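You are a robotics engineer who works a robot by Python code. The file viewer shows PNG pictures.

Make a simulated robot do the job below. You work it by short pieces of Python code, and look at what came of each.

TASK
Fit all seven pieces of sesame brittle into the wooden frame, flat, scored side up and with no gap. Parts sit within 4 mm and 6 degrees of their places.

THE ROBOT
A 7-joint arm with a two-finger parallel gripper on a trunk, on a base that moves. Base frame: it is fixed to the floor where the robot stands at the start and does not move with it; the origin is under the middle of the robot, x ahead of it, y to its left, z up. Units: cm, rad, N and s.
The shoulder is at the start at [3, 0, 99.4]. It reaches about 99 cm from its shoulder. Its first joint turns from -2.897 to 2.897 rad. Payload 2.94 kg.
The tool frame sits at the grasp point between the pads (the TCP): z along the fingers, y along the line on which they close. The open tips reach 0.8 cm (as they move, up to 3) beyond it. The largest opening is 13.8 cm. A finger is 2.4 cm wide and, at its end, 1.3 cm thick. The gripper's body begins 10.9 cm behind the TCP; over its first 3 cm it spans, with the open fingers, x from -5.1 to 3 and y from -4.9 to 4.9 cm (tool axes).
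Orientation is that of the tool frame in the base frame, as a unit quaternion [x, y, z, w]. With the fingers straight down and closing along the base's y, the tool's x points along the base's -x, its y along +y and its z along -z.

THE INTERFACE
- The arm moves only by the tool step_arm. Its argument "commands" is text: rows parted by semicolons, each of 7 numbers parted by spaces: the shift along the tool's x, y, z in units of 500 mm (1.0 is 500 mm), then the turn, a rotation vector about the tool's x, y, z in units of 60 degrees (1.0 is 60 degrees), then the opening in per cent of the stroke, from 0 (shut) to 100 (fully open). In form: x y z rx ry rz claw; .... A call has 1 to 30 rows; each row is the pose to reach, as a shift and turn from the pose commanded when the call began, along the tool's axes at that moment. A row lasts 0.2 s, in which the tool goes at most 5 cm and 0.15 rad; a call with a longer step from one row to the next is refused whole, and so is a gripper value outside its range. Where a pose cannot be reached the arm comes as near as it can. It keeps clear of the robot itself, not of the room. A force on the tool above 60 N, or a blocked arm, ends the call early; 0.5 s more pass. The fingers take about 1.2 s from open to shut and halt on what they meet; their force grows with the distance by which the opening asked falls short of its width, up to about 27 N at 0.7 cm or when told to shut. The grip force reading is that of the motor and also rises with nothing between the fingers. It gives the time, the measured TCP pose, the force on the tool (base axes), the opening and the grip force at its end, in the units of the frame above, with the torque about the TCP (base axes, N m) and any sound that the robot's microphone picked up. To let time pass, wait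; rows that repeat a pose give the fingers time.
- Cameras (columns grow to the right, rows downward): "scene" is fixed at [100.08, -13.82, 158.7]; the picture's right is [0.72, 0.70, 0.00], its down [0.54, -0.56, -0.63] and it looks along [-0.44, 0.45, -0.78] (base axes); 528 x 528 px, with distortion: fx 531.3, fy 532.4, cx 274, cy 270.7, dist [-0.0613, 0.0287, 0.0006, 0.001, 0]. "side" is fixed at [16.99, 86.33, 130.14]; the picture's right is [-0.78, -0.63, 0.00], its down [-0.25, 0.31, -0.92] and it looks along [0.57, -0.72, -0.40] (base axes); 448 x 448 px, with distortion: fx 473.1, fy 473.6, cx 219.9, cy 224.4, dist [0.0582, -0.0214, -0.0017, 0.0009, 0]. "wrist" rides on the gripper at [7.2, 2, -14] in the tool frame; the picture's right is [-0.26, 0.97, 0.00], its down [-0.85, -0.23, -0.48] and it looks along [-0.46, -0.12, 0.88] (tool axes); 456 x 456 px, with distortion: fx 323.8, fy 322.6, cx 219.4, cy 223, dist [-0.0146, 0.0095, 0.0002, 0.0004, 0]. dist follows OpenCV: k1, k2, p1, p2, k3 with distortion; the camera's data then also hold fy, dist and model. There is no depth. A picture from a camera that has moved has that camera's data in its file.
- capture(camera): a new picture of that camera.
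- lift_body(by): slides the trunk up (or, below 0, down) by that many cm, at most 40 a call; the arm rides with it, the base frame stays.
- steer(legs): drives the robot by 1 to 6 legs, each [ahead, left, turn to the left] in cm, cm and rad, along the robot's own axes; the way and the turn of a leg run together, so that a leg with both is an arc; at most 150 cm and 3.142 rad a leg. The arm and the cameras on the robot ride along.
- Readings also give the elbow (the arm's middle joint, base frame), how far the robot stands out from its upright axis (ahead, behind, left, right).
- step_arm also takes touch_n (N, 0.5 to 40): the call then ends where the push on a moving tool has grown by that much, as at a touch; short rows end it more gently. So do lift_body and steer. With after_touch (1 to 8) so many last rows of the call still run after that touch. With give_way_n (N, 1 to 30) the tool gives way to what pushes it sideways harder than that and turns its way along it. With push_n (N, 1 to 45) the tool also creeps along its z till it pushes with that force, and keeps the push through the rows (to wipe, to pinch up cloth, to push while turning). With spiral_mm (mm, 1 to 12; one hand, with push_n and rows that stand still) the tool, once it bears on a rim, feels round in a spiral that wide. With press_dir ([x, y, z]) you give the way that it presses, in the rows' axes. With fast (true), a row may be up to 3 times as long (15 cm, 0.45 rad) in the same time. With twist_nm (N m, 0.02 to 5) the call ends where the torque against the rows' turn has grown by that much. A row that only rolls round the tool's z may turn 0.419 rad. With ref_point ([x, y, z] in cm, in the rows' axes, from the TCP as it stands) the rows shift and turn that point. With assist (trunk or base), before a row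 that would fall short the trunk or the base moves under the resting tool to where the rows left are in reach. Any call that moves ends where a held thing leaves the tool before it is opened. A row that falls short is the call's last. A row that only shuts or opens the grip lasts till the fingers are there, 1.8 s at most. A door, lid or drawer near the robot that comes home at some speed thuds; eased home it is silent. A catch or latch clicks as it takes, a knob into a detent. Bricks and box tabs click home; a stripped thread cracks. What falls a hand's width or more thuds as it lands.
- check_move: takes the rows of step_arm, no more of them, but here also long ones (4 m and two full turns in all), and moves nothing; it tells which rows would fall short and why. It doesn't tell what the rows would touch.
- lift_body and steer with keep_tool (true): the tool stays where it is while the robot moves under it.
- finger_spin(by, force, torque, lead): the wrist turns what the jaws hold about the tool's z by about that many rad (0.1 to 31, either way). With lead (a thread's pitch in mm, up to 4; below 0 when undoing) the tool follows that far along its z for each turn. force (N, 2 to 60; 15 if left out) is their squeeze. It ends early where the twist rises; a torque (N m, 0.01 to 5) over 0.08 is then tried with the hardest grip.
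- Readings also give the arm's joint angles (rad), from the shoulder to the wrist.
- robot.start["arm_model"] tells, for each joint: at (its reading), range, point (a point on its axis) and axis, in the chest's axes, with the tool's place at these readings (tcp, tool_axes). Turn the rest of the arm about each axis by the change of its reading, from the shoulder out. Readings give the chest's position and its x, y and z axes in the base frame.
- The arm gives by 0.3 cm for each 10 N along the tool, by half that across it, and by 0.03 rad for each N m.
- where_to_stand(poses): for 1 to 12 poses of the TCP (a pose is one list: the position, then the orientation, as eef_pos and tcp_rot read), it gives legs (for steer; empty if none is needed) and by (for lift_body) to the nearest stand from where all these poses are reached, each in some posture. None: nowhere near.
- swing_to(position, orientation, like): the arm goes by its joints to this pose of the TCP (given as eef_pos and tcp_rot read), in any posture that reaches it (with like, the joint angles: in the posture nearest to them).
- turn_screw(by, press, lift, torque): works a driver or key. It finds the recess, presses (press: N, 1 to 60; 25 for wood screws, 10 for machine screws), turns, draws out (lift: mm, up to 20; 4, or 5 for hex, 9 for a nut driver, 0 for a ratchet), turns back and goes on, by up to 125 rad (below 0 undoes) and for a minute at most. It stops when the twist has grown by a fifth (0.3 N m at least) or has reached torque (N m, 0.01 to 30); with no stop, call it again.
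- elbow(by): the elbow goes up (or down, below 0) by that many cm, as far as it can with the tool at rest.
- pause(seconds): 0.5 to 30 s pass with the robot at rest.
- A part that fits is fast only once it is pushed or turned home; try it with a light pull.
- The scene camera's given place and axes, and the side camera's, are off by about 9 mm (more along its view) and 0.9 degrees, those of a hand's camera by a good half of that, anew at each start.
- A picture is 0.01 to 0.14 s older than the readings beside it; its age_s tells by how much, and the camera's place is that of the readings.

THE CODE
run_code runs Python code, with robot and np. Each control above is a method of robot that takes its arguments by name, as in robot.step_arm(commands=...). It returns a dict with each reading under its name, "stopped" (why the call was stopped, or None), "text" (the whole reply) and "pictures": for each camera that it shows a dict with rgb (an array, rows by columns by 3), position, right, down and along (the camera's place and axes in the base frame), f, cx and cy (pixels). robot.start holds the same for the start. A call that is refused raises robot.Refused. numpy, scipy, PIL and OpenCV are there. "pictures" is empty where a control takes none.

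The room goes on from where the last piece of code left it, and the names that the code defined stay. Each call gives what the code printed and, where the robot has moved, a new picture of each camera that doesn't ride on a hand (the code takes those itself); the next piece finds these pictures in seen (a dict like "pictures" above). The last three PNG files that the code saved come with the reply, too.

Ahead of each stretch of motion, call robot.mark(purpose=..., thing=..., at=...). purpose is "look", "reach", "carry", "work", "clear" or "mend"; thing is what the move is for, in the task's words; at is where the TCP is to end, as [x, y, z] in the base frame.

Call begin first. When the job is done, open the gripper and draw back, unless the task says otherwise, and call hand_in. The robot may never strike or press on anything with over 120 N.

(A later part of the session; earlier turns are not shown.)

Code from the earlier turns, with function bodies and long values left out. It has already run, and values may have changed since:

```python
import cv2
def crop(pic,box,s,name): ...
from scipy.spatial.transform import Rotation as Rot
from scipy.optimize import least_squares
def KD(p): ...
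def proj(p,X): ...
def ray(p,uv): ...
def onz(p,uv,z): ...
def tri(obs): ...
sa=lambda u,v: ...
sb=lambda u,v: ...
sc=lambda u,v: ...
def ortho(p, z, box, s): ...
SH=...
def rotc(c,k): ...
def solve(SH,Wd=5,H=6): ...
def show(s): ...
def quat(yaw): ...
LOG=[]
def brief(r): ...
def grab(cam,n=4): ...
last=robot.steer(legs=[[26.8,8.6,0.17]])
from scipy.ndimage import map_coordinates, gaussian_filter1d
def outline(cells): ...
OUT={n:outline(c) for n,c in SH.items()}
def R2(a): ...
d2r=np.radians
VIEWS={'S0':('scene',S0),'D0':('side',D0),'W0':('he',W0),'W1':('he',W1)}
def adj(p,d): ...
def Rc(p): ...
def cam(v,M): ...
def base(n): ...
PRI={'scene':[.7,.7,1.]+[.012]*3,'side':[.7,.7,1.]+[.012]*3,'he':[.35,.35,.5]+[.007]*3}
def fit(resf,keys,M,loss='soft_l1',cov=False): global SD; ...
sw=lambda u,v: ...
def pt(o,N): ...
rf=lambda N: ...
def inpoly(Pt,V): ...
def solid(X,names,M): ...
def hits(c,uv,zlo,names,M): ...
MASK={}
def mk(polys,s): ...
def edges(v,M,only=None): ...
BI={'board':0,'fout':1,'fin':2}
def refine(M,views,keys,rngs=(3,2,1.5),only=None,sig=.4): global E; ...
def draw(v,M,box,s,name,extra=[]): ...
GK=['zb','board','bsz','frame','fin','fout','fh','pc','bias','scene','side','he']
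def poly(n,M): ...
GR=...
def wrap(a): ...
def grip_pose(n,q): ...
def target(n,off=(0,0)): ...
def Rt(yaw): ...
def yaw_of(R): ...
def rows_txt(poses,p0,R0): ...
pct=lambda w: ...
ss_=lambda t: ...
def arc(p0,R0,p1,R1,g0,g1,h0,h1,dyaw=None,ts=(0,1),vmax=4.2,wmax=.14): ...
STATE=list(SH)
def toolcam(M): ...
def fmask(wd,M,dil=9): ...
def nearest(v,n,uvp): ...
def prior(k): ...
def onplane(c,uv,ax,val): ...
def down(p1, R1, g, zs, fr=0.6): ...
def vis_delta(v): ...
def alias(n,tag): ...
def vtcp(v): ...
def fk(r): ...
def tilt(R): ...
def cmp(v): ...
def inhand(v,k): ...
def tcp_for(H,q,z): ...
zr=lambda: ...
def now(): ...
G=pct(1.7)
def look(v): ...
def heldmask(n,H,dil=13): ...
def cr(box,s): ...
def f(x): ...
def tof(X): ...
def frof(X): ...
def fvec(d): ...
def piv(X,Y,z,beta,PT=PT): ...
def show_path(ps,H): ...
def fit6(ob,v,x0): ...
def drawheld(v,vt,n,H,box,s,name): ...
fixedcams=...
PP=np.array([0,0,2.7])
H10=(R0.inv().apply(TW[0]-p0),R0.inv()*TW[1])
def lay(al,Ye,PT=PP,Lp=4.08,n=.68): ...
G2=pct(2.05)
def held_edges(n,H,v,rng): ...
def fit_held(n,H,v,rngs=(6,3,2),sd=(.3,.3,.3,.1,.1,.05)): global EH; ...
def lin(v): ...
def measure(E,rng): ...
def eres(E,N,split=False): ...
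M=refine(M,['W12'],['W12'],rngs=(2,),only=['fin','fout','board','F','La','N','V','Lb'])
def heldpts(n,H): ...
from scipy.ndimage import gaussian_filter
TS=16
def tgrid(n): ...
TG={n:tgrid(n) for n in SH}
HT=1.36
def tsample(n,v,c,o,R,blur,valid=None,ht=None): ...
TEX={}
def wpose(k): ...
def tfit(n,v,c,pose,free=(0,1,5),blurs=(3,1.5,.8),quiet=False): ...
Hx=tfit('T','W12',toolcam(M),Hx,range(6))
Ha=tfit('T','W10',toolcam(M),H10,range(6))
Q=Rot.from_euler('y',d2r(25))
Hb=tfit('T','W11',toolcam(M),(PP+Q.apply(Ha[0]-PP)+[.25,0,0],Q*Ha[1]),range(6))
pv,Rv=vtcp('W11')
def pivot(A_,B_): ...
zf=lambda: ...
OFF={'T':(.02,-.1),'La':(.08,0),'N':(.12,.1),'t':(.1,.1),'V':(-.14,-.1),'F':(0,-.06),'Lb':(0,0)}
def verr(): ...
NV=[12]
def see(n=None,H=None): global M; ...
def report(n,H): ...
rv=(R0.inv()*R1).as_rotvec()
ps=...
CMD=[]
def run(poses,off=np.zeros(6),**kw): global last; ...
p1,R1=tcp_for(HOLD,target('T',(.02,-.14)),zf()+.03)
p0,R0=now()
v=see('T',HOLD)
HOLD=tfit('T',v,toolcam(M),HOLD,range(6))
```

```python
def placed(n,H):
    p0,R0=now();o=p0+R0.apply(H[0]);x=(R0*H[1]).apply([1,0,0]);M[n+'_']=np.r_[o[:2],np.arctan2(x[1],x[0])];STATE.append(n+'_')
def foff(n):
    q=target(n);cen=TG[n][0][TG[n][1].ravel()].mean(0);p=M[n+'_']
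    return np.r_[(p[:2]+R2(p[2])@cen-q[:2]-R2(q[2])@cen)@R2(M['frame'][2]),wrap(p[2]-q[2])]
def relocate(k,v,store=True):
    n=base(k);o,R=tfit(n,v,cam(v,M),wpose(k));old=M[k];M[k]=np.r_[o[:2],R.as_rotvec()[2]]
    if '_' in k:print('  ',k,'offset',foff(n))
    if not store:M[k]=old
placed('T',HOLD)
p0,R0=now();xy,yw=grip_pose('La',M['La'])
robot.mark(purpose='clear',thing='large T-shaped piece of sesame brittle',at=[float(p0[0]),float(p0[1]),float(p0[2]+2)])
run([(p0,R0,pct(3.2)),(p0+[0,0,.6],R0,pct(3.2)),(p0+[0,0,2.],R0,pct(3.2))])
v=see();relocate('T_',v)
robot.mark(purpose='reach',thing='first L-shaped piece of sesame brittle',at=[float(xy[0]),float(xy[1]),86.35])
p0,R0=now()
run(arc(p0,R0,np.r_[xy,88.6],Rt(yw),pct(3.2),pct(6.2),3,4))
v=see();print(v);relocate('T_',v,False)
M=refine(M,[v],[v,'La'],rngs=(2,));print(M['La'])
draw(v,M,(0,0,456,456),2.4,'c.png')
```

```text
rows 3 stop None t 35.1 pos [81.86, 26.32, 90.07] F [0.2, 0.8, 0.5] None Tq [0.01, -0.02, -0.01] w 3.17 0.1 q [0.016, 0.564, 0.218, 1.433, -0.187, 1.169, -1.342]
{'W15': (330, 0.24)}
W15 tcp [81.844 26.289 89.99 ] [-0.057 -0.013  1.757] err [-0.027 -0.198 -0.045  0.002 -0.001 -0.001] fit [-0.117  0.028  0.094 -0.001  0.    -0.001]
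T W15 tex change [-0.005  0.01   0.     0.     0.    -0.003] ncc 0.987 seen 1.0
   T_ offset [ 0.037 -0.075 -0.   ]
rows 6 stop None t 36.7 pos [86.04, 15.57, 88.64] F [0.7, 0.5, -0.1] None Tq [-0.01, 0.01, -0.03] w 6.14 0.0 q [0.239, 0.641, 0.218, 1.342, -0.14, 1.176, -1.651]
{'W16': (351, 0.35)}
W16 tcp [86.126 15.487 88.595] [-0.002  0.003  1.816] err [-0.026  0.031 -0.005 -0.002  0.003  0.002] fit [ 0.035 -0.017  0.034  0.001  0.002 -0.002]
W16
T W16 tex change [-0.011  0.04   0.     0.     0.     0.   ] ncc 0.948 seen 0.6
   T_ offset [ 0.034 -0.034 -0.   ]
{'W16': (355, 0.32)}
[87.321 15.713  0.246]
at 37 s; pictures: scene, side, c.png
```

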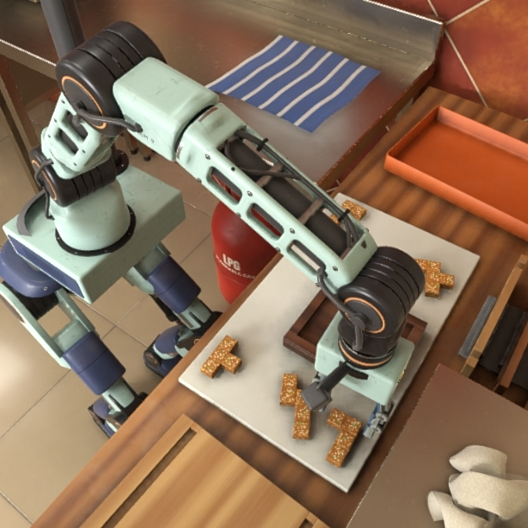

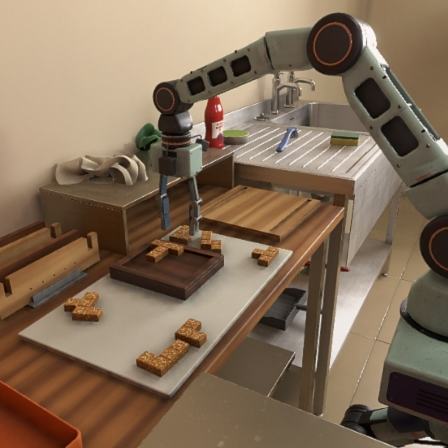

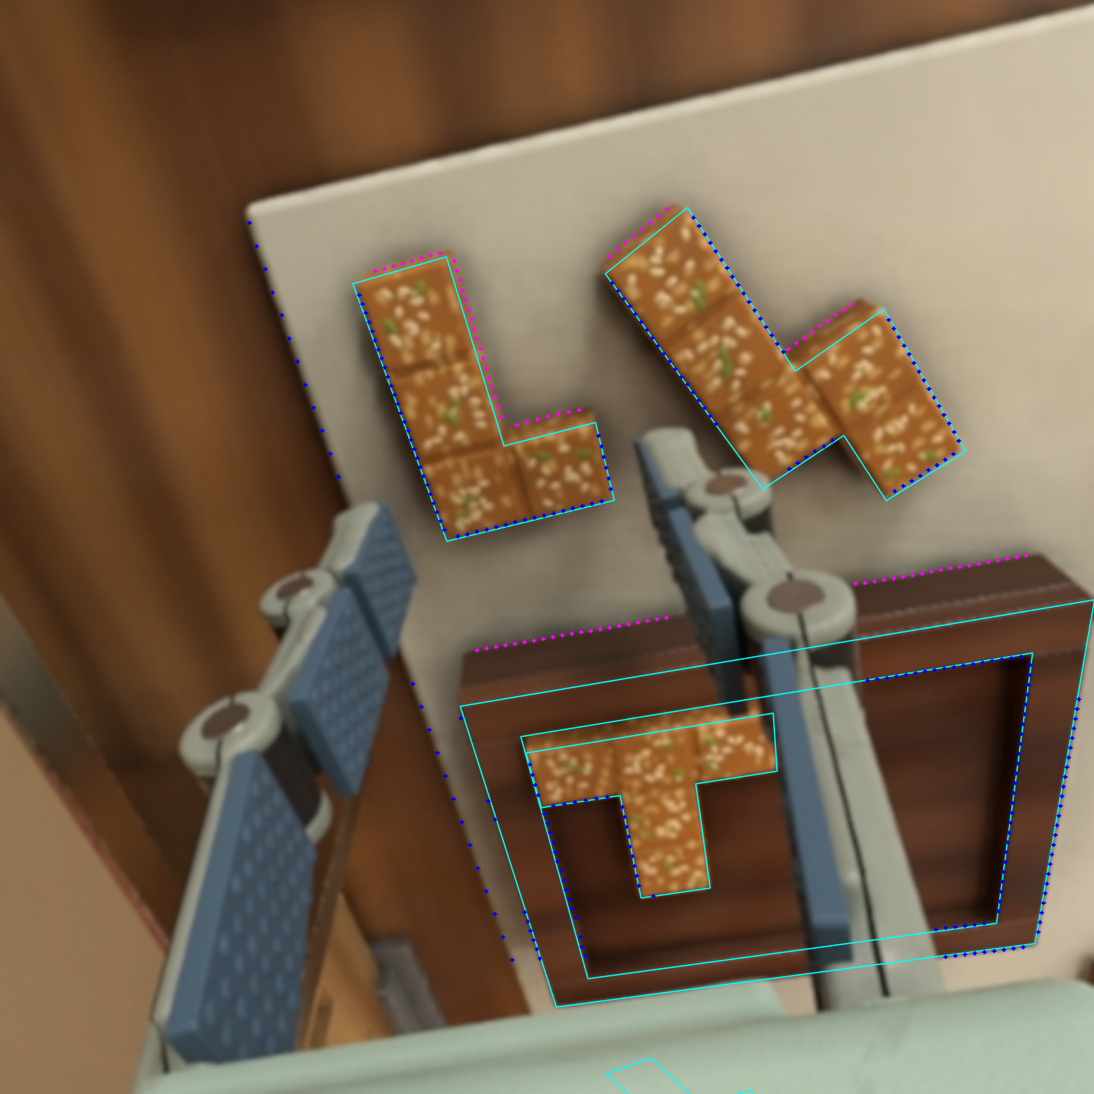

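```python
WV=['W1','W2','W3','W4','W5','W6','W7','W8','W9','W11','W15','W16']
for v in WV:PRI.pop(v,None)
M=refine(M,['S0','D0']+WV,GK+['ch']+list(SH)+['Tg']+WV,rngs=(2,1.5),only=list(SH)+['Tg','fin','fout','board'])
for k in SD:
    if k[0]!='W':print(k,M[k],SD[k])
fixedcams(7)
for fd in(.6,.7):
    M['fd']=np.array([fd]);print(fd)
    for v in('W15','W16','S7','D7'):relocate('T_',v,False)
def clearance(xy,yw,wd,names):
    out={}
    for s in(-1,1):
        g=np.array([(x,s*y) for x in np.linspace(-1.25,1.25,15) for y in np.linspace(wd/2,wd/2+1.35,8)])@R2(yw).T+xy
        for k in names:
            V=poly(k,M)[0].astype(np.float32);d=-max(cv2.pointPolygonTest(V,(float(p[0]),float(p[1])),True) for p in g)
            if d<2.5:out[(s,k)]=round(d,2)
    return out
for n in GR:
    if n!='T':print(n,clearance(*grip_pose(n,M[n]),GR[n][2]*2.4+1.4,[k for k in SH if k!='T']+['fout']))
```

```text
{'S0': (306, 0.2), 'D0': (149, 0.26), 'W1': (386, 0.24), 'W2': (277, 0.13), 'W3': (289, 0.18), 'W4': (252, 0.15), 'W5': (234, 0.13), 'W6': (250, 0.15), 'W7': (288, 0.12), 'W8': (282, 0.11), 'W9': (264, 0.17), 'W11': (310, 0.22), 'W15': (190, 0.18), 'W16': (317, 0.22)}
zb [83.112] [0.048]
board [73.216 30.314  0.187] [0.045 0.035 0.001]
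bsz [29.944 49.885] [0.05  0.072]
frame [77.94  27.606  0.182] [0.046 0.033 0.001]
fin [14.657 12.138] [0.024 0.019]
fout [17.418 14.883] [0.026 0.023]
fh [2.609] [0.011]
pc [2.398 0.065 1.353] [0.003 0.003 0.037]
bias [-0.125  0.278  0.263 -0.132] [0.063 0.051 0.047 0.033]
scene [ 0.616  0.331  1.564 -0.013 -0.008 -0.01 ] [0.118 0.112 0.117 0.001 0.001 0.001]
side [-0.121 -0.574 -1.279 -0.008 -0.001  0.001] [0.137 0.166 0.166 0.001 0.001 0.001]
he [ 0.018 -0.724 -1.08   0.002  0.007  0.003] [0.046 0.036 0.045 0.001 0.001 0.001]
ch [ 0.188 -0.179 -0.078  0.087] [0.028 0.011 0.014 0.038]
La [87.293 15.686  0.242] [0.052 0.039 0.002]
Lb [58.399 49.366  0.118] [0.048 0.043 0.002]
V [60.762 41.439  0.179] [0.045 0.038 0.002]
t [65.233  9.988  0.218] [0.049 0.042 0.003]
T [70.434 44.662  0.24 ] [0.045 0.038 0.002]
F [80.16  46.285  0.559] [0.049 0.04  0.001]
N [79.451 14.08   0.661] [0.049 0.038 0.001]
Tg [70.341 44.626  0.247] [0.046 0.038 0.002]
0.6
T W15 tex change [-0.02  -0.062  0.     0.     0.    -0.002] ncc 0.987 seen 1.0
   T_ offset [ 0.049 -0.088  0.   ]
T W16 tex change [-0.014 -0.053  0.     0.     0.    -0.003] ncc 0.948 seen 0.6
   T_ offset [ 0.057 -0.081 -0.001]
T S7 tex change [0.266 0.557 0.    0.    0.    0.306] ncc 0.103 seen 1.0
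   T_ offset [0.442 0.469 0.307]
T D7 tex change [-0.059 -0.012  0.     0.     0.    -0.005] ncc 0.476 seen 1.0
   T_ offset [ 0.02  -0.033 -0.003]
0.7
T W15 tex change [-0.013 -0.029  0.     0.     0.    -0.001] ncc 0.984 seen 1.0
   T_ offset [ 0.062 -0.057  0.001]
T W16 tex change [-0.028  0.053  0.     0.     0.    -0.002] ncc 0.946 seen 0.6
   T_ offset [ 0.062  0.026 -0.001]
T S7 tex change [0.24  0.61  0.    0.    0.    0.307] ncc 0.103 seen 1.0
   T_ offset [0.426 0.526 0.309]
T D7 tex change [ 0.089 -0.152  0.     0.     0.    -0.006] ncc 0.475 seen 1.0
   T_ offset [ 0.14  -0.197 -0.004]
La {(-1, 'La'): 0.77, (1, 'La'): 0.77, (1, 'N'): 0.38}
N {(-1, 'N'): 0.77, (1, 'La'): 0.99, (1, 'N'): 0.77}
t {(-1, 't'): 0.77, (1, 't'): 0.77}
V {(-1, 'Lb'): 2.27, (-1, 'V'): 0.77, (1, 'Lb'): 2.2, (1, 'V'): 0.77}
F {(-1, 'F'): 0.77, (1, 'F'): 0.37}
Lb {(-1, 'Lb'): 0.77, (1, 'Lb'): 0.37}
at 37 s; pictures: none, as the robot has not moved
```

```python
M['fd']=np.array([.61]);M['bi']=np.array([.1,.0]);PRI['bi']=[.5,.3]
def eres(E,N,split=False):
    pl={n:poly(n,N) for n in {e['n'] for e in E}};R=[]
    for v in dict.fromkeys(e['v'] for e in E):
        Ev=[e for e in E if e['v']==v];X=[];c=cam(v,N)
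        for e in Ev:
            V,z0,z1=pl[e['n']];A_,B_=V[e['i']],V[(e['i']+1)%len(V)];k=BI.get(e['n'],3)
            x=np.empty((len(e['t']),4));x[:,:2]=A_+(B_-A_)*e['t'][:,None];x[:,2]=z1 if e['l'] else z0;x[:,3]=N['bias'][k] if '_' not in e['n'] else .2
            if 'u' not in e:
                t=(B_-A_)/np.linalg.norm(B_-A_);e['no']=np.array([t[1],-t[0]]);sl=(A_-c['position'][:2])@e['no']/(c['position'][2]-z1)
                e['u']=.5 if sl<0 else float(sl>1)
            if e['l']: x[:,:2]-=e['no']*N['ch'][k]*e['u'];x[:,2]-=N['ch'][k]*(1-e['u'])
            elif k==1: x[:,:2]-=e['no']*N['bi'][0];x[:,2]+=N['bi'][1]
            X.append(x)
        X=np.vstack(X)
        R.append(((proj(c,X[:,:3])-np.vstack([e['m'] for e in Ev]))*np.vstack([e['nn'] for e in Ev])).sum(1)+X[:,3])
    return R if split else np.concatenate(R)
M['bi']=np.zeros(2)
M=refine(M,['S0','D0']+WV,GK+['ch','bi']+list(SH)+['Tg']+WV,rngs=(2,1.5),only=list(SH)+['Tg','fin','fout','board'])
for k in GK+['ch','bi']:print(k,M[k],SD[k])
for v in('W15','W16','D7'):relocate('T_',v,False)
relocate('T_','W15');print('tip touch z',vtcp('W3')[0][2])
TEX['La']=('W16','La')
n='La';xy,yw=grip_pose(n,M[n]);ZT=vtcp('W3')[0][2]
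run(down(xy,Rt(yw),pct(6.2),[88.2,87.4,86.7,ZT+.34]))
v=see();p0,R0=now();print(clearance(p0[:2],yaw_of(R0),6.14,['La','N']))
```

```text
{'S0': (305, 0.18), 'D0': (150, 0.21), 'W1': (386, 0.26), 'W2': (263, 0.14), 'W3': (291, 0.18), 'W4': (250, 0.15), 'W5': (310, 0.21), 'W6': (322, 0.19), 'W7': (291, 0.14), 'W8': (274, 0.19), 'W9': (319, 0.2), 'W11': (323, 0.19), 'W15': (282, 0.19), 'W16': (328, 0.23)}
zb [83.06] [0.048]
board [73.259 30.32   0.188] [0.046 0.036 0.001]
bsz [29.932 49.892] [0.053 0.076]
frame [77.987 27.638  0.183] [0.046 0.033 0.001]
fin [14.674 12.144] [0.024 0.019]
fout [17.588 15.178] [0.026 0.027]
fh [2.606] [0.011]
pc [2.398 0.067 1.34 ] [0.003 0.003 0.036]
bias [-0.057  0.163  0.306 -0.101] [0.067 0.052 0.047 0.033]
scene [ 0.655  0.264  1.541 -0.015 -0.008 -0.011] [0.124 0.112 0.117 0.001 0.001 0.001]
side [-0.08  -0.51  -1.222 -0.008 -0.002  0.   ] [0.137 0.162 0.164 0.001 0.001 0.001]
he [-0.019 -0.731 -1.024  0.002  0.007  0.002] [0.047 0.036 0.046 0.001 0.001 0.001]
ch [ 0.201 -0.05  -0.074  0.078] [0.031 0.012 0.014 0.037]
bi [0.116 0.019] [0.01  0.012]
T W15 tex change [ 0.016 -0.029  0.     0.     0.    -0.001] ncc 0.987 seen 1.0
   T_ offset [ 0.035 -0.089  0.   ]
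T W16 tex change [ 0.03  -0.018  0.     0.     0.    -0.002] ncc 0.947 seen 0.63
   T_ offset [ 0.051 -0.08  -0.001]
T D7 tex change [ 0.018  0.002  0.     0.     0.    -0.004] ncc 0.476 seen 1.0
   T_ offset [ 0.042 -0.058 -0.003]
T W15 tex change [ 0.016 -0.029  0.     0.     0.    -0.001] ncc 0.987 seen 1.0
   T_ offset [ 0.035 -0.089  0.   ]
tip touch z 86.04215175889152
rows 4 stop None t 37.8 pos [86.15, 15.54, 86.41] F [-0.1, -0.4, -0.6] None Tq [0.01, 0.02, -0.03] w 6.14 0.1 q [0.237, 0.665, 0.215, 1.37, -0.148, 1.124, -1.644]
{'W17': (320, 0.2)}
W17 tcp [86.216 15.476 86.366] [-0.005  0.001  1.815] err [ 0.039  0.048 -0.016 -0.005  0.001  0.   ] fit [ 0.087 -0.014 -0.089  0.002 -0.     0.   ]
{(-1, 'La'): 0.79, (1, 'La'): 0.69, (1, 'N'): 0.47}
at 38 s; pictures: scene, side
```

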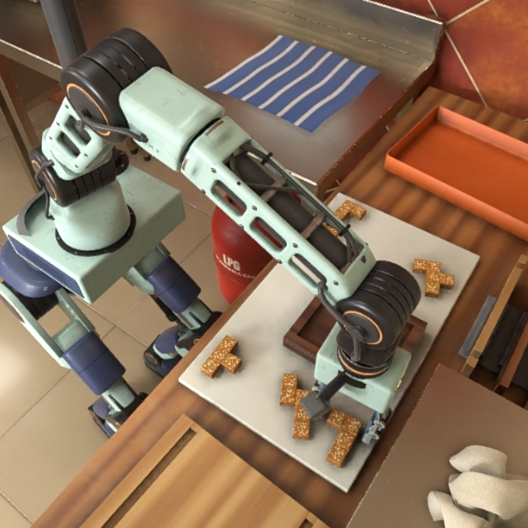

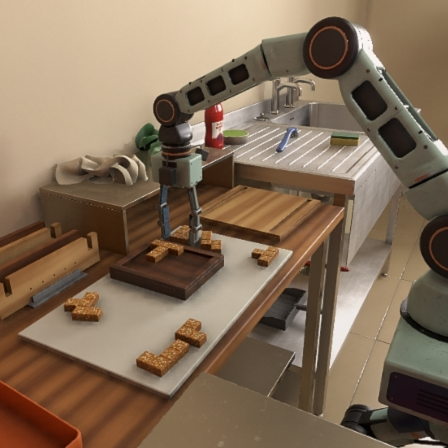

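```python
def close_on(n):
    global M,HOLD,G
    G=pct(GR[n][2]*2.4-.1-.6);p0,R0=now();run([(p0,R0,G)])
    k=alias(n,'g');M[k]=M[n].copy();STATE.remove(n);H=(R0.inv().apply(wpose(n)[0]-p0),R0.inv()*wpose(n)[1])
    v=see(n,H);o,R=tfit(n,v,cam(v,M),wpose(n));M[k]=np.r_[o[:2],R.as_rotvec()[2]]
    HOLD=inhand(v,k);print('hold',HOLD[0]);tfit(n,v,toolcam(M),HOLD,range(6));return v
v=close_on('La')
crop(VIEWS[v][1],(100,70,330,300),5,'a.png')
p1,R1=tcp_for(HOLD,target('La',OFF['La']),zf())
robot.mark(purpose='carry',thing='first L-shaped piece of sesame brittle',at=[float(q) for q in p1])
p0,R0=now()
run([(p0+[0,0,z],R0,G) for z in(.4,1.2,2.4,3.6,4.2)],touch_n=3)
v=see('La',HOLD);Hn=tfit('La',v,toolcam(M),HOLD,range(6))
crop(VIEWS[v][1],(100,70,330,300),5,'b.png')
```

```text
rows 1 stop None t 38.9 pos [86.14, 15.53, 86.43] F [-0.1, -1.1, 1.2] [0.03, -0.02, -0.04] Tq [-0.02, 0.02, 0.04] w 4.7 18.5 q [0.237, 0.665, 0.215, 1.368, -0.148, 1.126, -1.644]
{'W18': (244, 0.19)}
W18 tcp [86.209 15.454 86.373] [-0.004  0.002  1.814] err [-0.006 -0.022  0.007  0.     0.    -0.   ] fit [ 0.078 -0.037 -0.083  0.002 -0.     0.001]
La W18 tex change [ 0.043  0.009  0.     0.     0.    -0.002] ncc 0.974 seen 0.96
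hold [ 0.006 -1.217  3.31 ]
La W18 tex change [-0.013 -0.007  0.039 -0.001 -0.007 -0.002] ncc 0.974 seen 0.96
rows 5 stop None t 41.1 pos [86.16, 15.55, 90.69] F [0.2, 0.2, -0.2] None Tq [-0.01, 0.02, -0.02] w 4.7 19.0 q [0.239, 0.623, 0.223, 1.311, -0.138, 1.223, -1.653]
{'W19': (309, 0.24)}
W19 tcp [86.184 15.424 90.691] [-0.003  0.001  1.815] err [-0.025 -0.03   0.118  0.001 -0.     0.   ] fit [-0.047  0.052  0.012  0.    -0.001  0.   ]
La W19 tex change [-0.014 -0.008  0.039 -0.001 -0.007 -0.002] ncc 0.975 seen 0.96
at 41 s; pictures: scene, side, a.png, b.png
```

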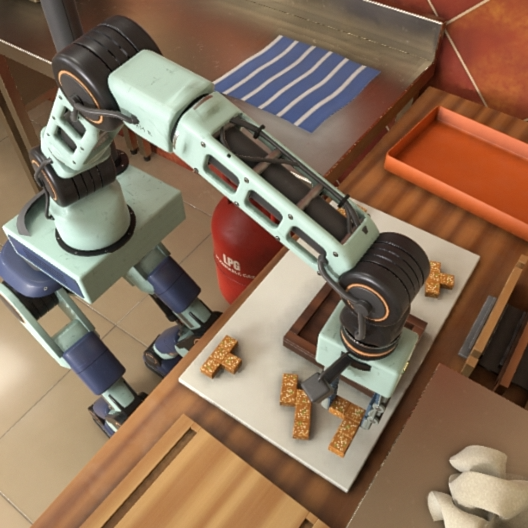

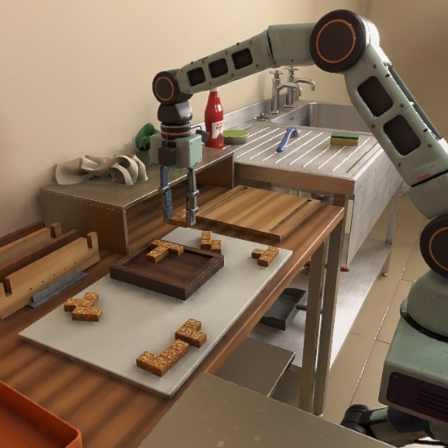

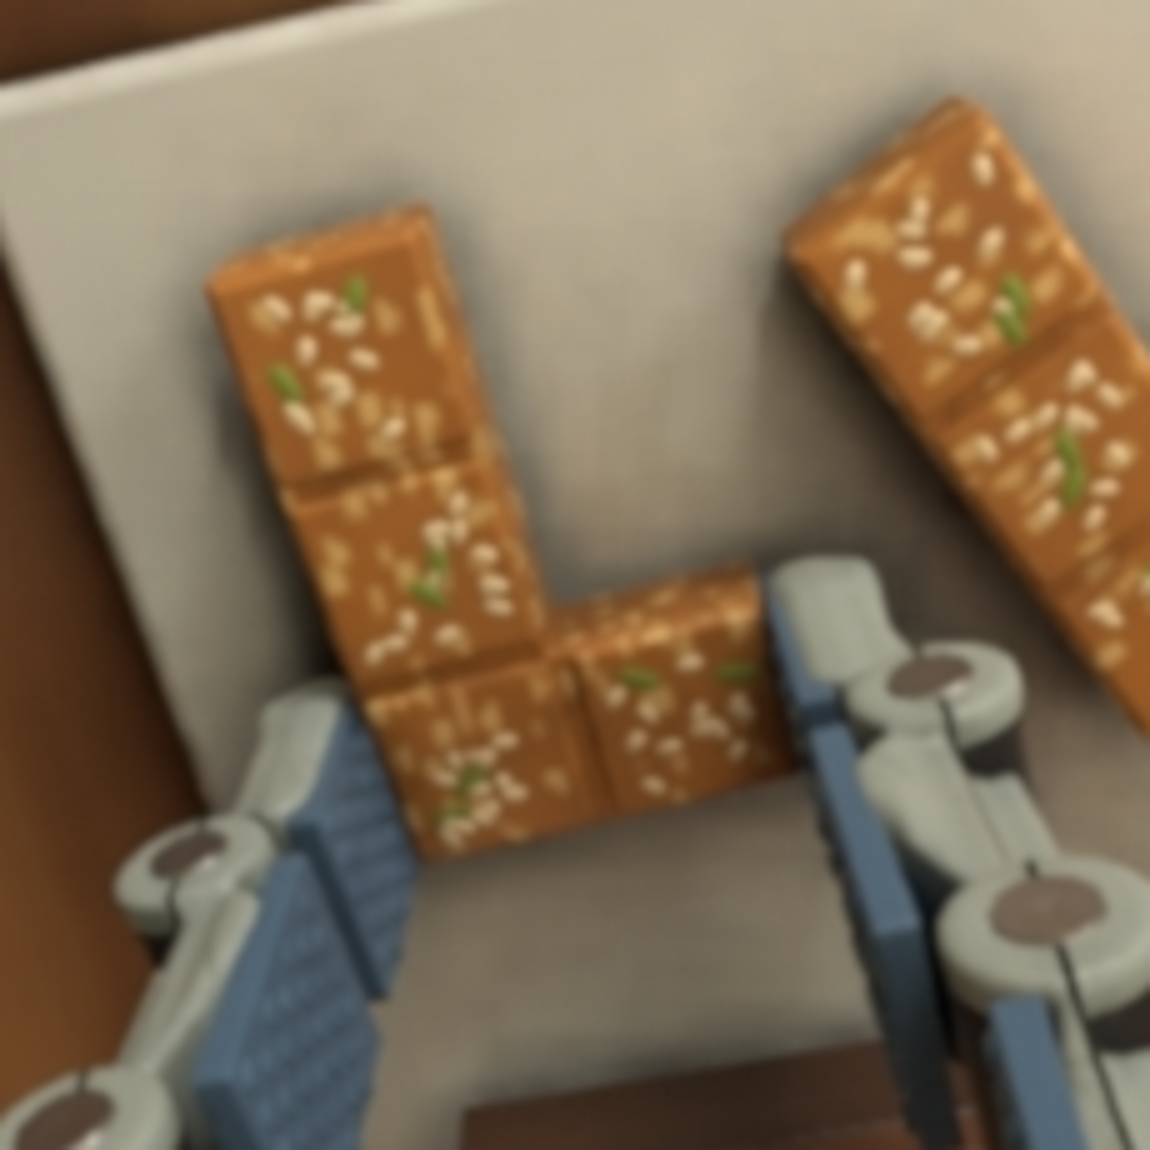

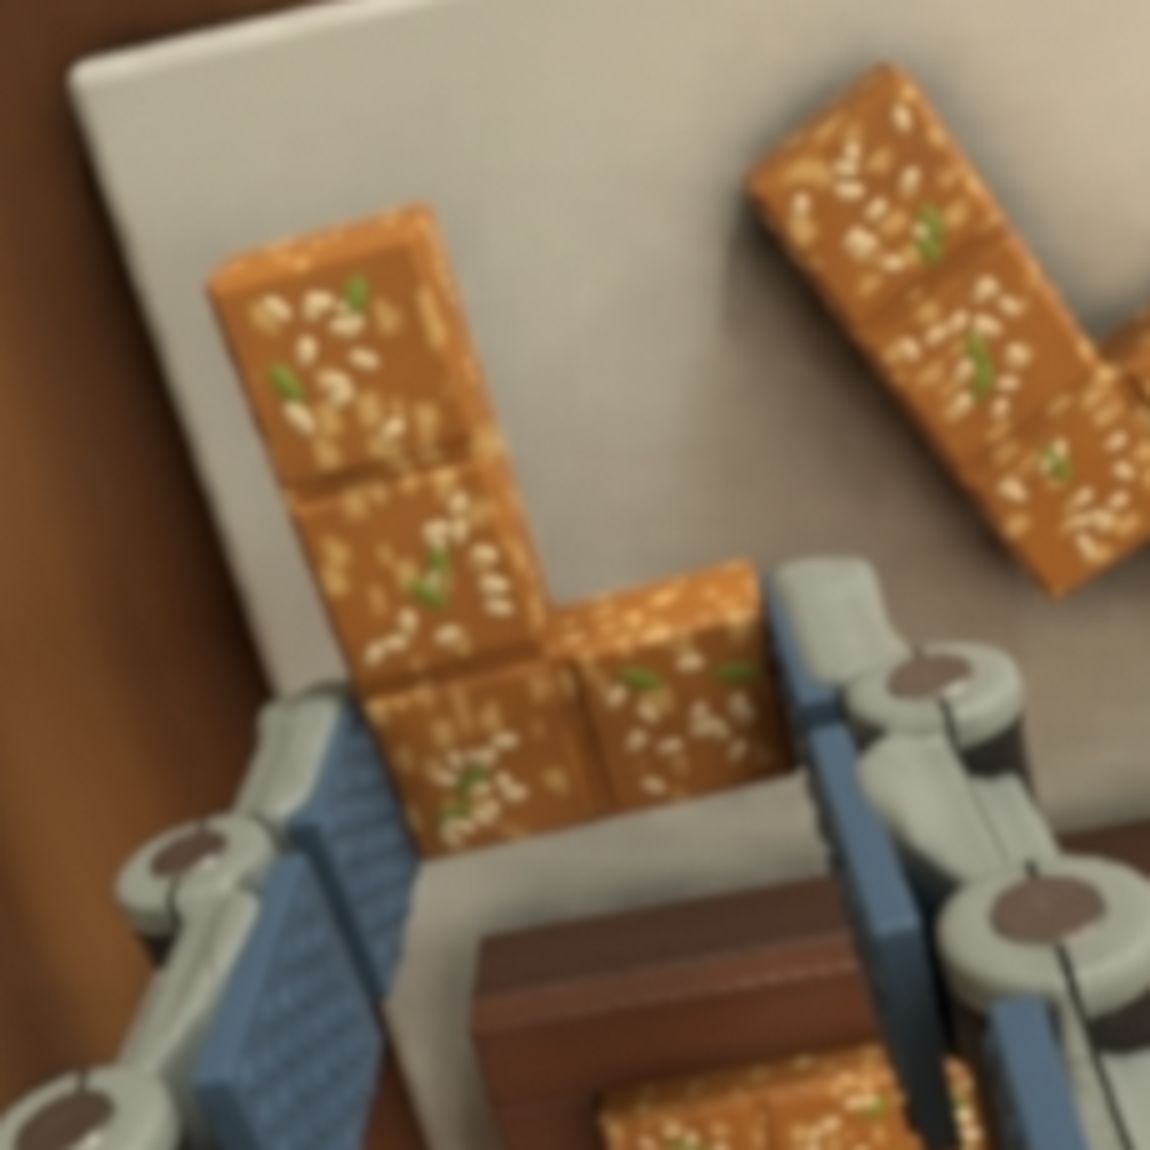

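```python
OFF['La']=(.06,-.02)
def carry_rows(n,h0,hov=.4,dyaw=None,ts=(0,1),vmax=2.8,pre=[]):
    zt=zf()+M['pc'][2];p1,R1=tcp_for(HOLD,target(n,OFF[n]),zt+hov);p0,R0=now()
    ps=[(p0+[0,0,z],R0,G) for z in pre]
    s=ps[-1][0] if ps else p0
    ps+=arc(s,R0,p1+[0,0,1.0],R1,G,G,h0,2.2,dyaw=dyaw,ts=ts,vmax=vmax)
    return ps+[(p1+[0,0,.35],R1,G),(p1,R1,G)]
def gaps(n,H=None,q=None):
    # smallest gap from piece n to each wall and placed piece, by direction in the frame
    if q is None:
        p0,R0=now();B=tof(p0+R0.apply(heldpts(n,H)[0]))[:,:2]
    else: B=tof(np.c_[poly(n+'_',{**M,n+'_':q})[0],np.zeros(len(OUT[n][0]))])[:,:2]
    obs={k:tof(np.c_[poly(k,M)[0],np.zeros(len(poly(k,M)[0]))])[:,:2] for k in [s for s in STATE if '_' in s and base(s)!=n]+['fin']};out={}
    for i in range(len(B)):
        A_,B_=B[i],B[(i+1)%len(B)];t=(B_-A_)/np.linalg.norm(B_-A_);no=np.array([t[1],-t[0]]);ax=int(abs(no[1])>.5);key='+-'[int(no[ax]<0)]+'XY'[ax];ln=np.linalg.norm(B_-A_)
        for k,V in obs.items():
            for j in range(len(V)):
                c_,d_=V[j],V[(j+1)%len(V)]
                if (d_-c_)@t>-.9*np.linalg.norm(d_-c_):continue
                s0,s1=(d_-A_)@t,(c_-A_)@t;lo,hi=max(0,s0),min(ln,s1)
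                if hi-lo<.5:continue
                g=np.interp([lo,hi],[s0,s1],[(d_-A_)@no,(c_-A_)@no]).min()
                if -1<g<1:out[key+k]=round(min(out.get(key+k,9),float(g)),3)
    return dict(sorted(out.items()))
def check(n):
    v=see(n,HOLD);tfit(n,v,toolcam(M),HOLD,range(6));report(n,HOLD);print(gaps(n,HOLD));return v
run(carry_rows('La',1.5))
v=check('La');draw(v,M,(0,0,456,456),2.4,'c.png')
```

```text
rows 11 stop None t 43.7 pos [82.63, 31.05, 89.99] F [-0.2, 0.1, -0.6] None Tq [0.01, 0.04, -0.04] w 4.7 18.4 q [-0.024, 0.621, 0.246, 1.339, -0.157, 1.197, -1.293]
{'W20': (386, 0.34)}
W20 tcp [82.546 31.01  90.016] [-0.005 -0.003  1.75 ] err [ 0.231  0.133 -0.094 -0.001 -0.005 -0.006] fit [-0.006  0.055  0.029  0.     0.     0.001]
La W20 tex change [-0.007 -0.005  0.019 -0.002 -0.002 -0.001] ncc 0.981 seen 0.96
La offset from nominal [0.318 0.06  1.653] want (0.06, -0.02) turn [-0.002 -0.005 -0.006]
{'+Xfin': -0.124, '-XT_': 0.393, '-YT_': 0.274}
at 44 s; pictures: scene, side, c.png
```

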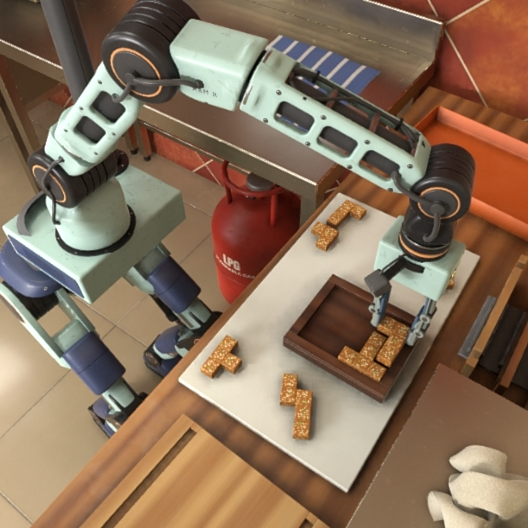

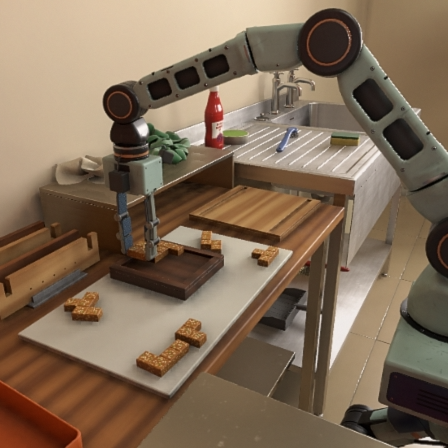

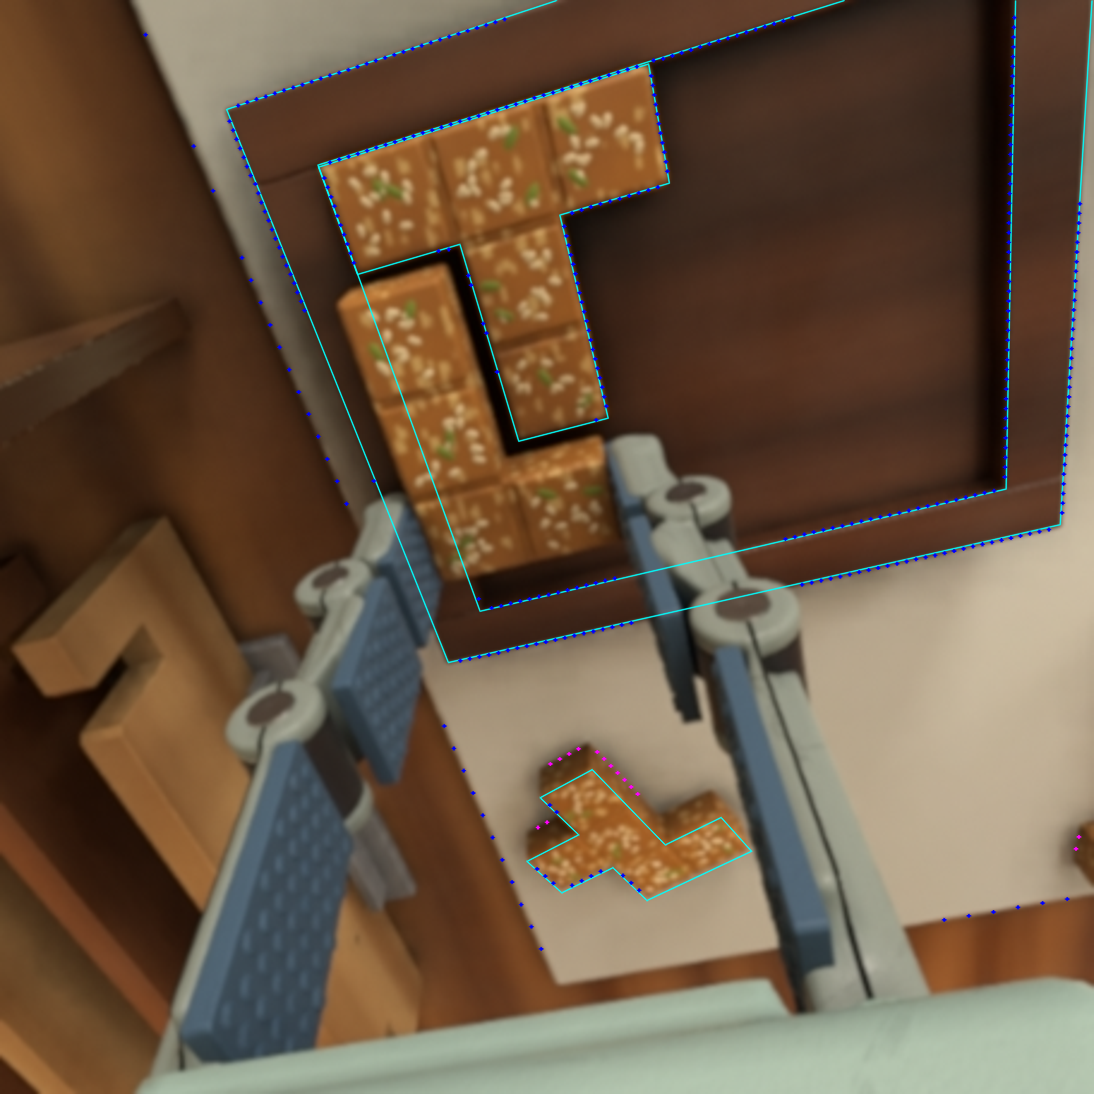

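```python
def lower(n,zb_,steps,fr=.6,**kw):
    # bring the piece's underside to zb_ above the floor
    p1,R1=tcp_for(HOLD,target(n,OFF[n]),zf()+zb_);p0,R0=now()
    return run(down(p1,R1,G,list(np.linspace(p0[2],p1[2],steps+1)[1:]),fr),**kw)
lower('La',1.42,2,.5)
v=check('La')
```

```text
rows 2 stop None t 44.5 pos [82.2, 30.85, 89.78] F [0.2, 0.0, -0.6] None Tq [-0.01, -0.01, 0.02] w 4.7 16.6 q [-0.017, 0.613, 0.25, 1.36, -0.154, 1.189, -1.304]
{'W21': (411, 0.36)}
W21 tcp [82.206 30.779 89.812] [-0.002  0.001  1.756] err [-0.11  -0.098  0.023  0.002 -0.001  0.   ] fit [-0.046  0.08   0.021 -0.     0.001  0.001]
La W21 tex change [-0.009 -0.006  0.026 -0.002 -0.003 -0.001] ncc 0.981 seen 0.96
La offset from nominal [-0.061 -0.089  1.441] want (0.06, -0.02) turn [ 0.002 -0.001  0.   ]
{'+Xfin': 0.27, '-XT_': 0.04, '-YT_': 0.133}
at 45 s; pictures: scene, side
```

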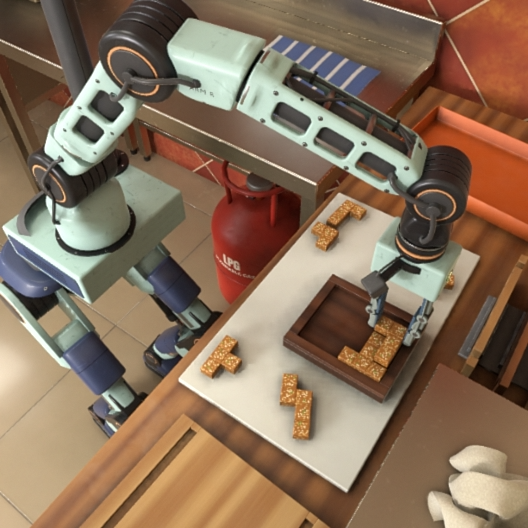

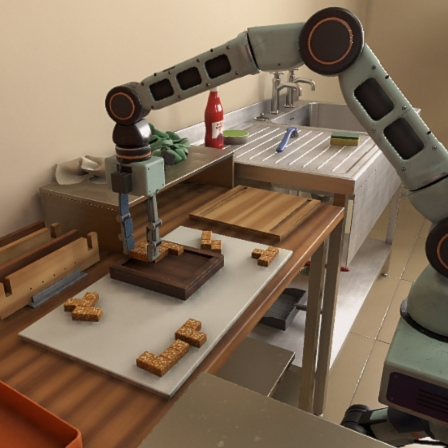

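```python
EC=np.array([0.086,-0.061,0.031,0,-.001,-.005])
lower('La',.34,5,.3,touch_n=2.5)
v=check('La');EC=EC+verr();print(EC);relocate('T_',v,False);draw(v,M,(80,0,360,300),4,'c.png')
```

```text
rows 5 stop stopped in row 5: the force on the tool changed by as much as was asked; the commanded pose now lies on the row's line, as far along as the tool got t 46.4 pos [82.21, 30.86, 88.73] F [-0.5, -0.8, 1.1] None Tq [0.0, -0.01, 0.03] w 4.7 16.2 q [-0.019, 0.623, 0.248, 1.372, -0.157, 1.164, -1.3]
{'W22': (377, 0.39)}
W22 tcp [82.24  30.823 88.776] [-0.002  0.001  1.756] err [-0.076 -0.053  0.067  0.002 -0.001  0.   ] fit [ 0.034 -0.101  0.145  0.001  0.002  0.002]
La W22 tex change [-0.007 -0.005  0.02  -0.002 -0.002 -0.001] ncc 0.981 seen 0.96
La offset from nominal [-0.02  -0.052  0.405] want (0.06, -0.02) turn [ 0.002 -0.001  0.   ]
{'+Xfin': 0.23, '-XT_': 0.08, '-YT_': 0.171}
[ 0.01  -0.114  0.098  0.002 -0.002 -0.005]
T W22 tex change [-0.04  -0.01   0.     0.     0.    -0.001] ncc 0.979 seen 1.0
   T_ offset [-0.006 -0.091 -0.001]
at 46 s; pictures: scene, side, c.png
```

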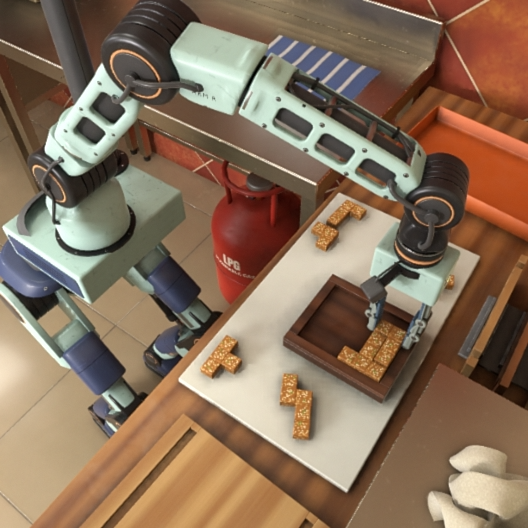

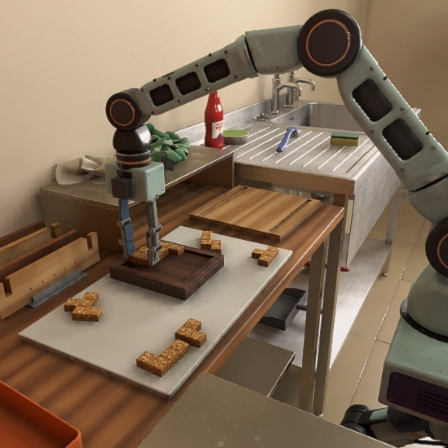

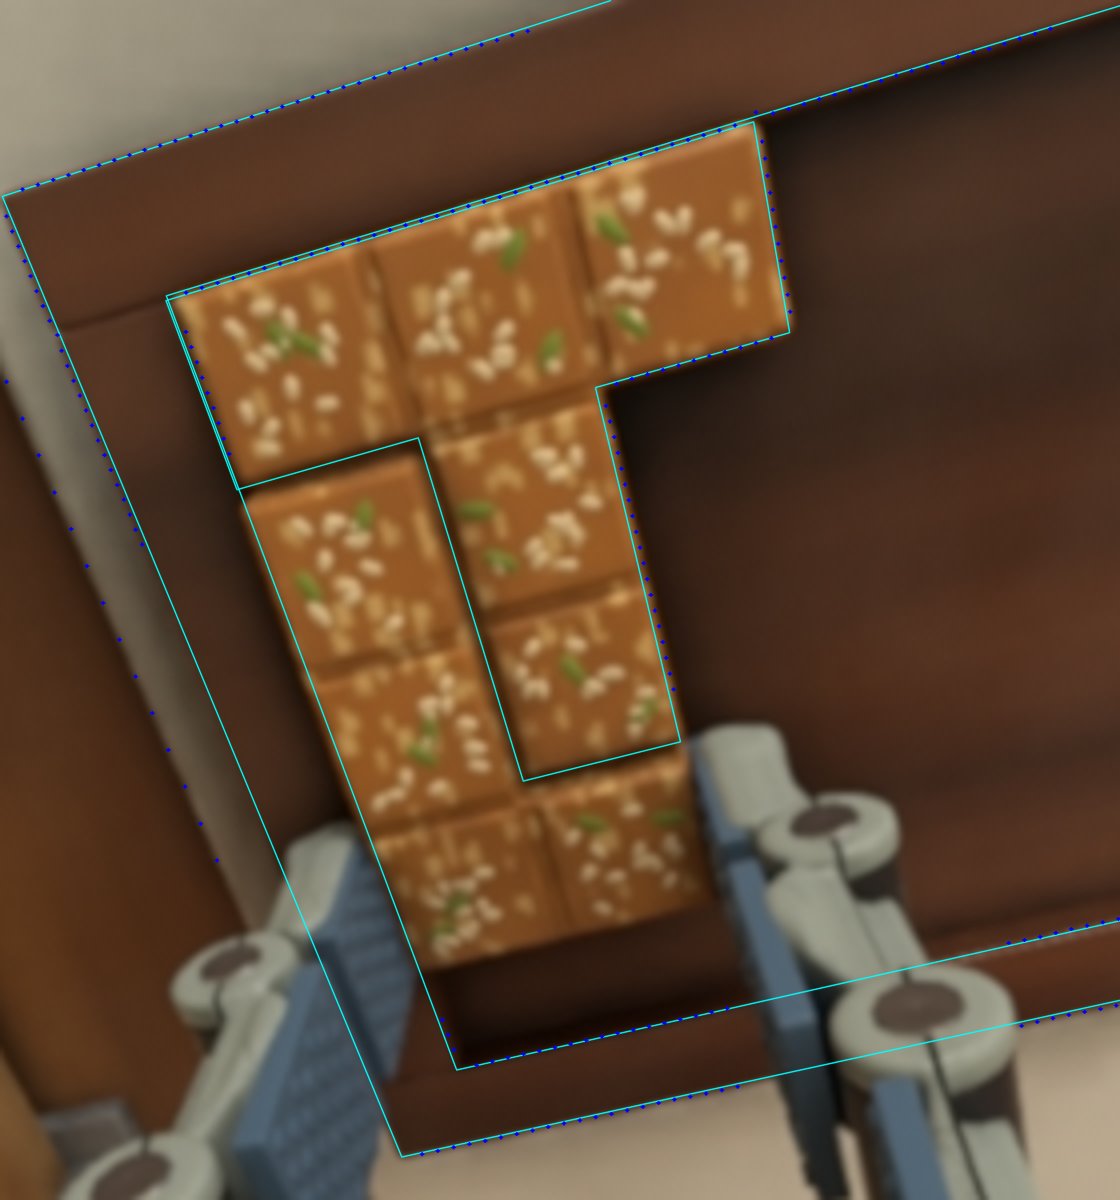

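```python
NAME={'La':'first L-shaped','N':'N-shaped','t':'small T-shaped','V':'small corner','F':'F-shaped','Lb':'second L-shaped'}
thing=lambda n:NAME[n]+' piece of sesame brittle'
GR['N']=((-.15,.5),90,2)
def release(n,shift=(0,0,0),op=.7):
    global EC
    placed(n,HOLD);p0,R0=now();p=p0+fvec(shift);g=pct(GR[n][2]*2.4-.1+op)
    robot.mark(purpose='clear',thing=thing(n),at=[float(q) for q in p+[0,0,2.2]])
    run(([(p,R0,G)] if np.any(shift) else [])+[(p,R0,g),(p+[0,0,.7],R0,g),(p+[0,0,2.2],R0,g)])
    STATE.remove(n+'_');p1,R1=np.array(last['eef_pos']),R0;wp=wpose(n+'_')
    v=see(n,(R1.inv().apply(wp[0]-p1),R1.inv()*wp[1]));STATE.append(n+'_');EC=EC+verr()
    for k in STATE:
        if '_' in k:relocate(k,v)
    tfit(n,v,cam(v,M),wpose(n+'_'),range(6));return v
def unwrap_yaw(y): return (y+d2r(135))%(2*np.pi)-d2r(135)
def reach(n,h0=2.5,op=1.5):
    global M,EC
    xy,yw=grip_pose(n,M[n]);p0,R0=now();g1=pct(GR[n][2]*2.4-.1+op)
    robot.mark(purpose='reach',thing=thing(n),at=[float(xy[0]),float(xy[1]),86.4])
    run(arc(p0,R0,np.r_[xy,88.4],Rt(yw),pct(last['grip_width']),g1,h0,5,dyaw=unwrap_yaw(yw)-unwrap_yaw(yaw_of(R0))))
    v=see();EC=EC+verr();M=refine(M,[v],[v,n],rngs=(2,1.5));TEX[n]=(v,n);print(M[n],'EC',EC);return v
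relocate('T_',v)
v=release('La',(.08,0,.03));draw(v,M,(80,0,360,300),4,'a.png')
if abs(foff('La')[:2]).max()<.2:
    v=reach('N');draw(v,M,(0,0,456,456),2.4,'c.png')
```

```text
T W22 tex change [-0.04  -0.01   0.     0.     0.    -0.001] ncc 0.979 seen 1.0
   T_ offset [-0.006 -0.091 -0.001]
rows 4 stop None t 47.9 pos [82.46, 30.84, 90.87] F [0.0, 0.9, 0.9] None Tq [-0.03, 0.03, -0.01] w 5.47 0.1 q [-0.021, 0.614, 0.25, 1.323, -0.155, 1.23, -1.304]
{'W23': (409, 0.32)}
W23 tcp [82.413 30.818 90.947] [-0.008  0.007  1.756] err [ 0.095 -0.02  -0.059 -0.006  0.005 -0.   ] fit [ 0.028 -0.049  0.05   0.001  0.003  0.001]
T W23 tex change [ 0.005  0.001  0.     0.     0.    -0.   ] ncc 0.985 seen 1.0
   T_ offset [-0.001 -0.09  -0.001]
La W23 tex change [ 0.12  -0.006  0.     0.     0.     0.005] ncc 0.99 seen 1.0
   La_ offset [ 0.097 -0.079  0.006]
La W23 tex change [ 0.     0.    -0.002  0.001  0.002  0.   ] ncc 0.99 seen 1.0
rows 8 stop None t 49.9 pos [78.54, 13.81, 88.35] F [-0.6, -1.2, 0.2] None Tq [0.01, -0.01, 0.03] w 6.2 0.0 q [0.367, 0.442, 0.311, 1.693, -0.143, 1.026, -2.073]
{'W24': (303, 0.21)}
W24 tcp [78.55  13.805 88.304] [ 0.01  -0.004  2.235] err [ 0.214  0.162 -0.096  0.01  -0.004  0.002] fit [-0.08  -0.013  0.086 -0.003 -0.    -0.   ]
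{'W24': (305, 0.17)}
[79.48  14.105  0.665] EC [ 0.319  0.028 -0.057  0.005 -0.    -0.003]
at 50 s; pictures: scene, side, a.png, c.png
```

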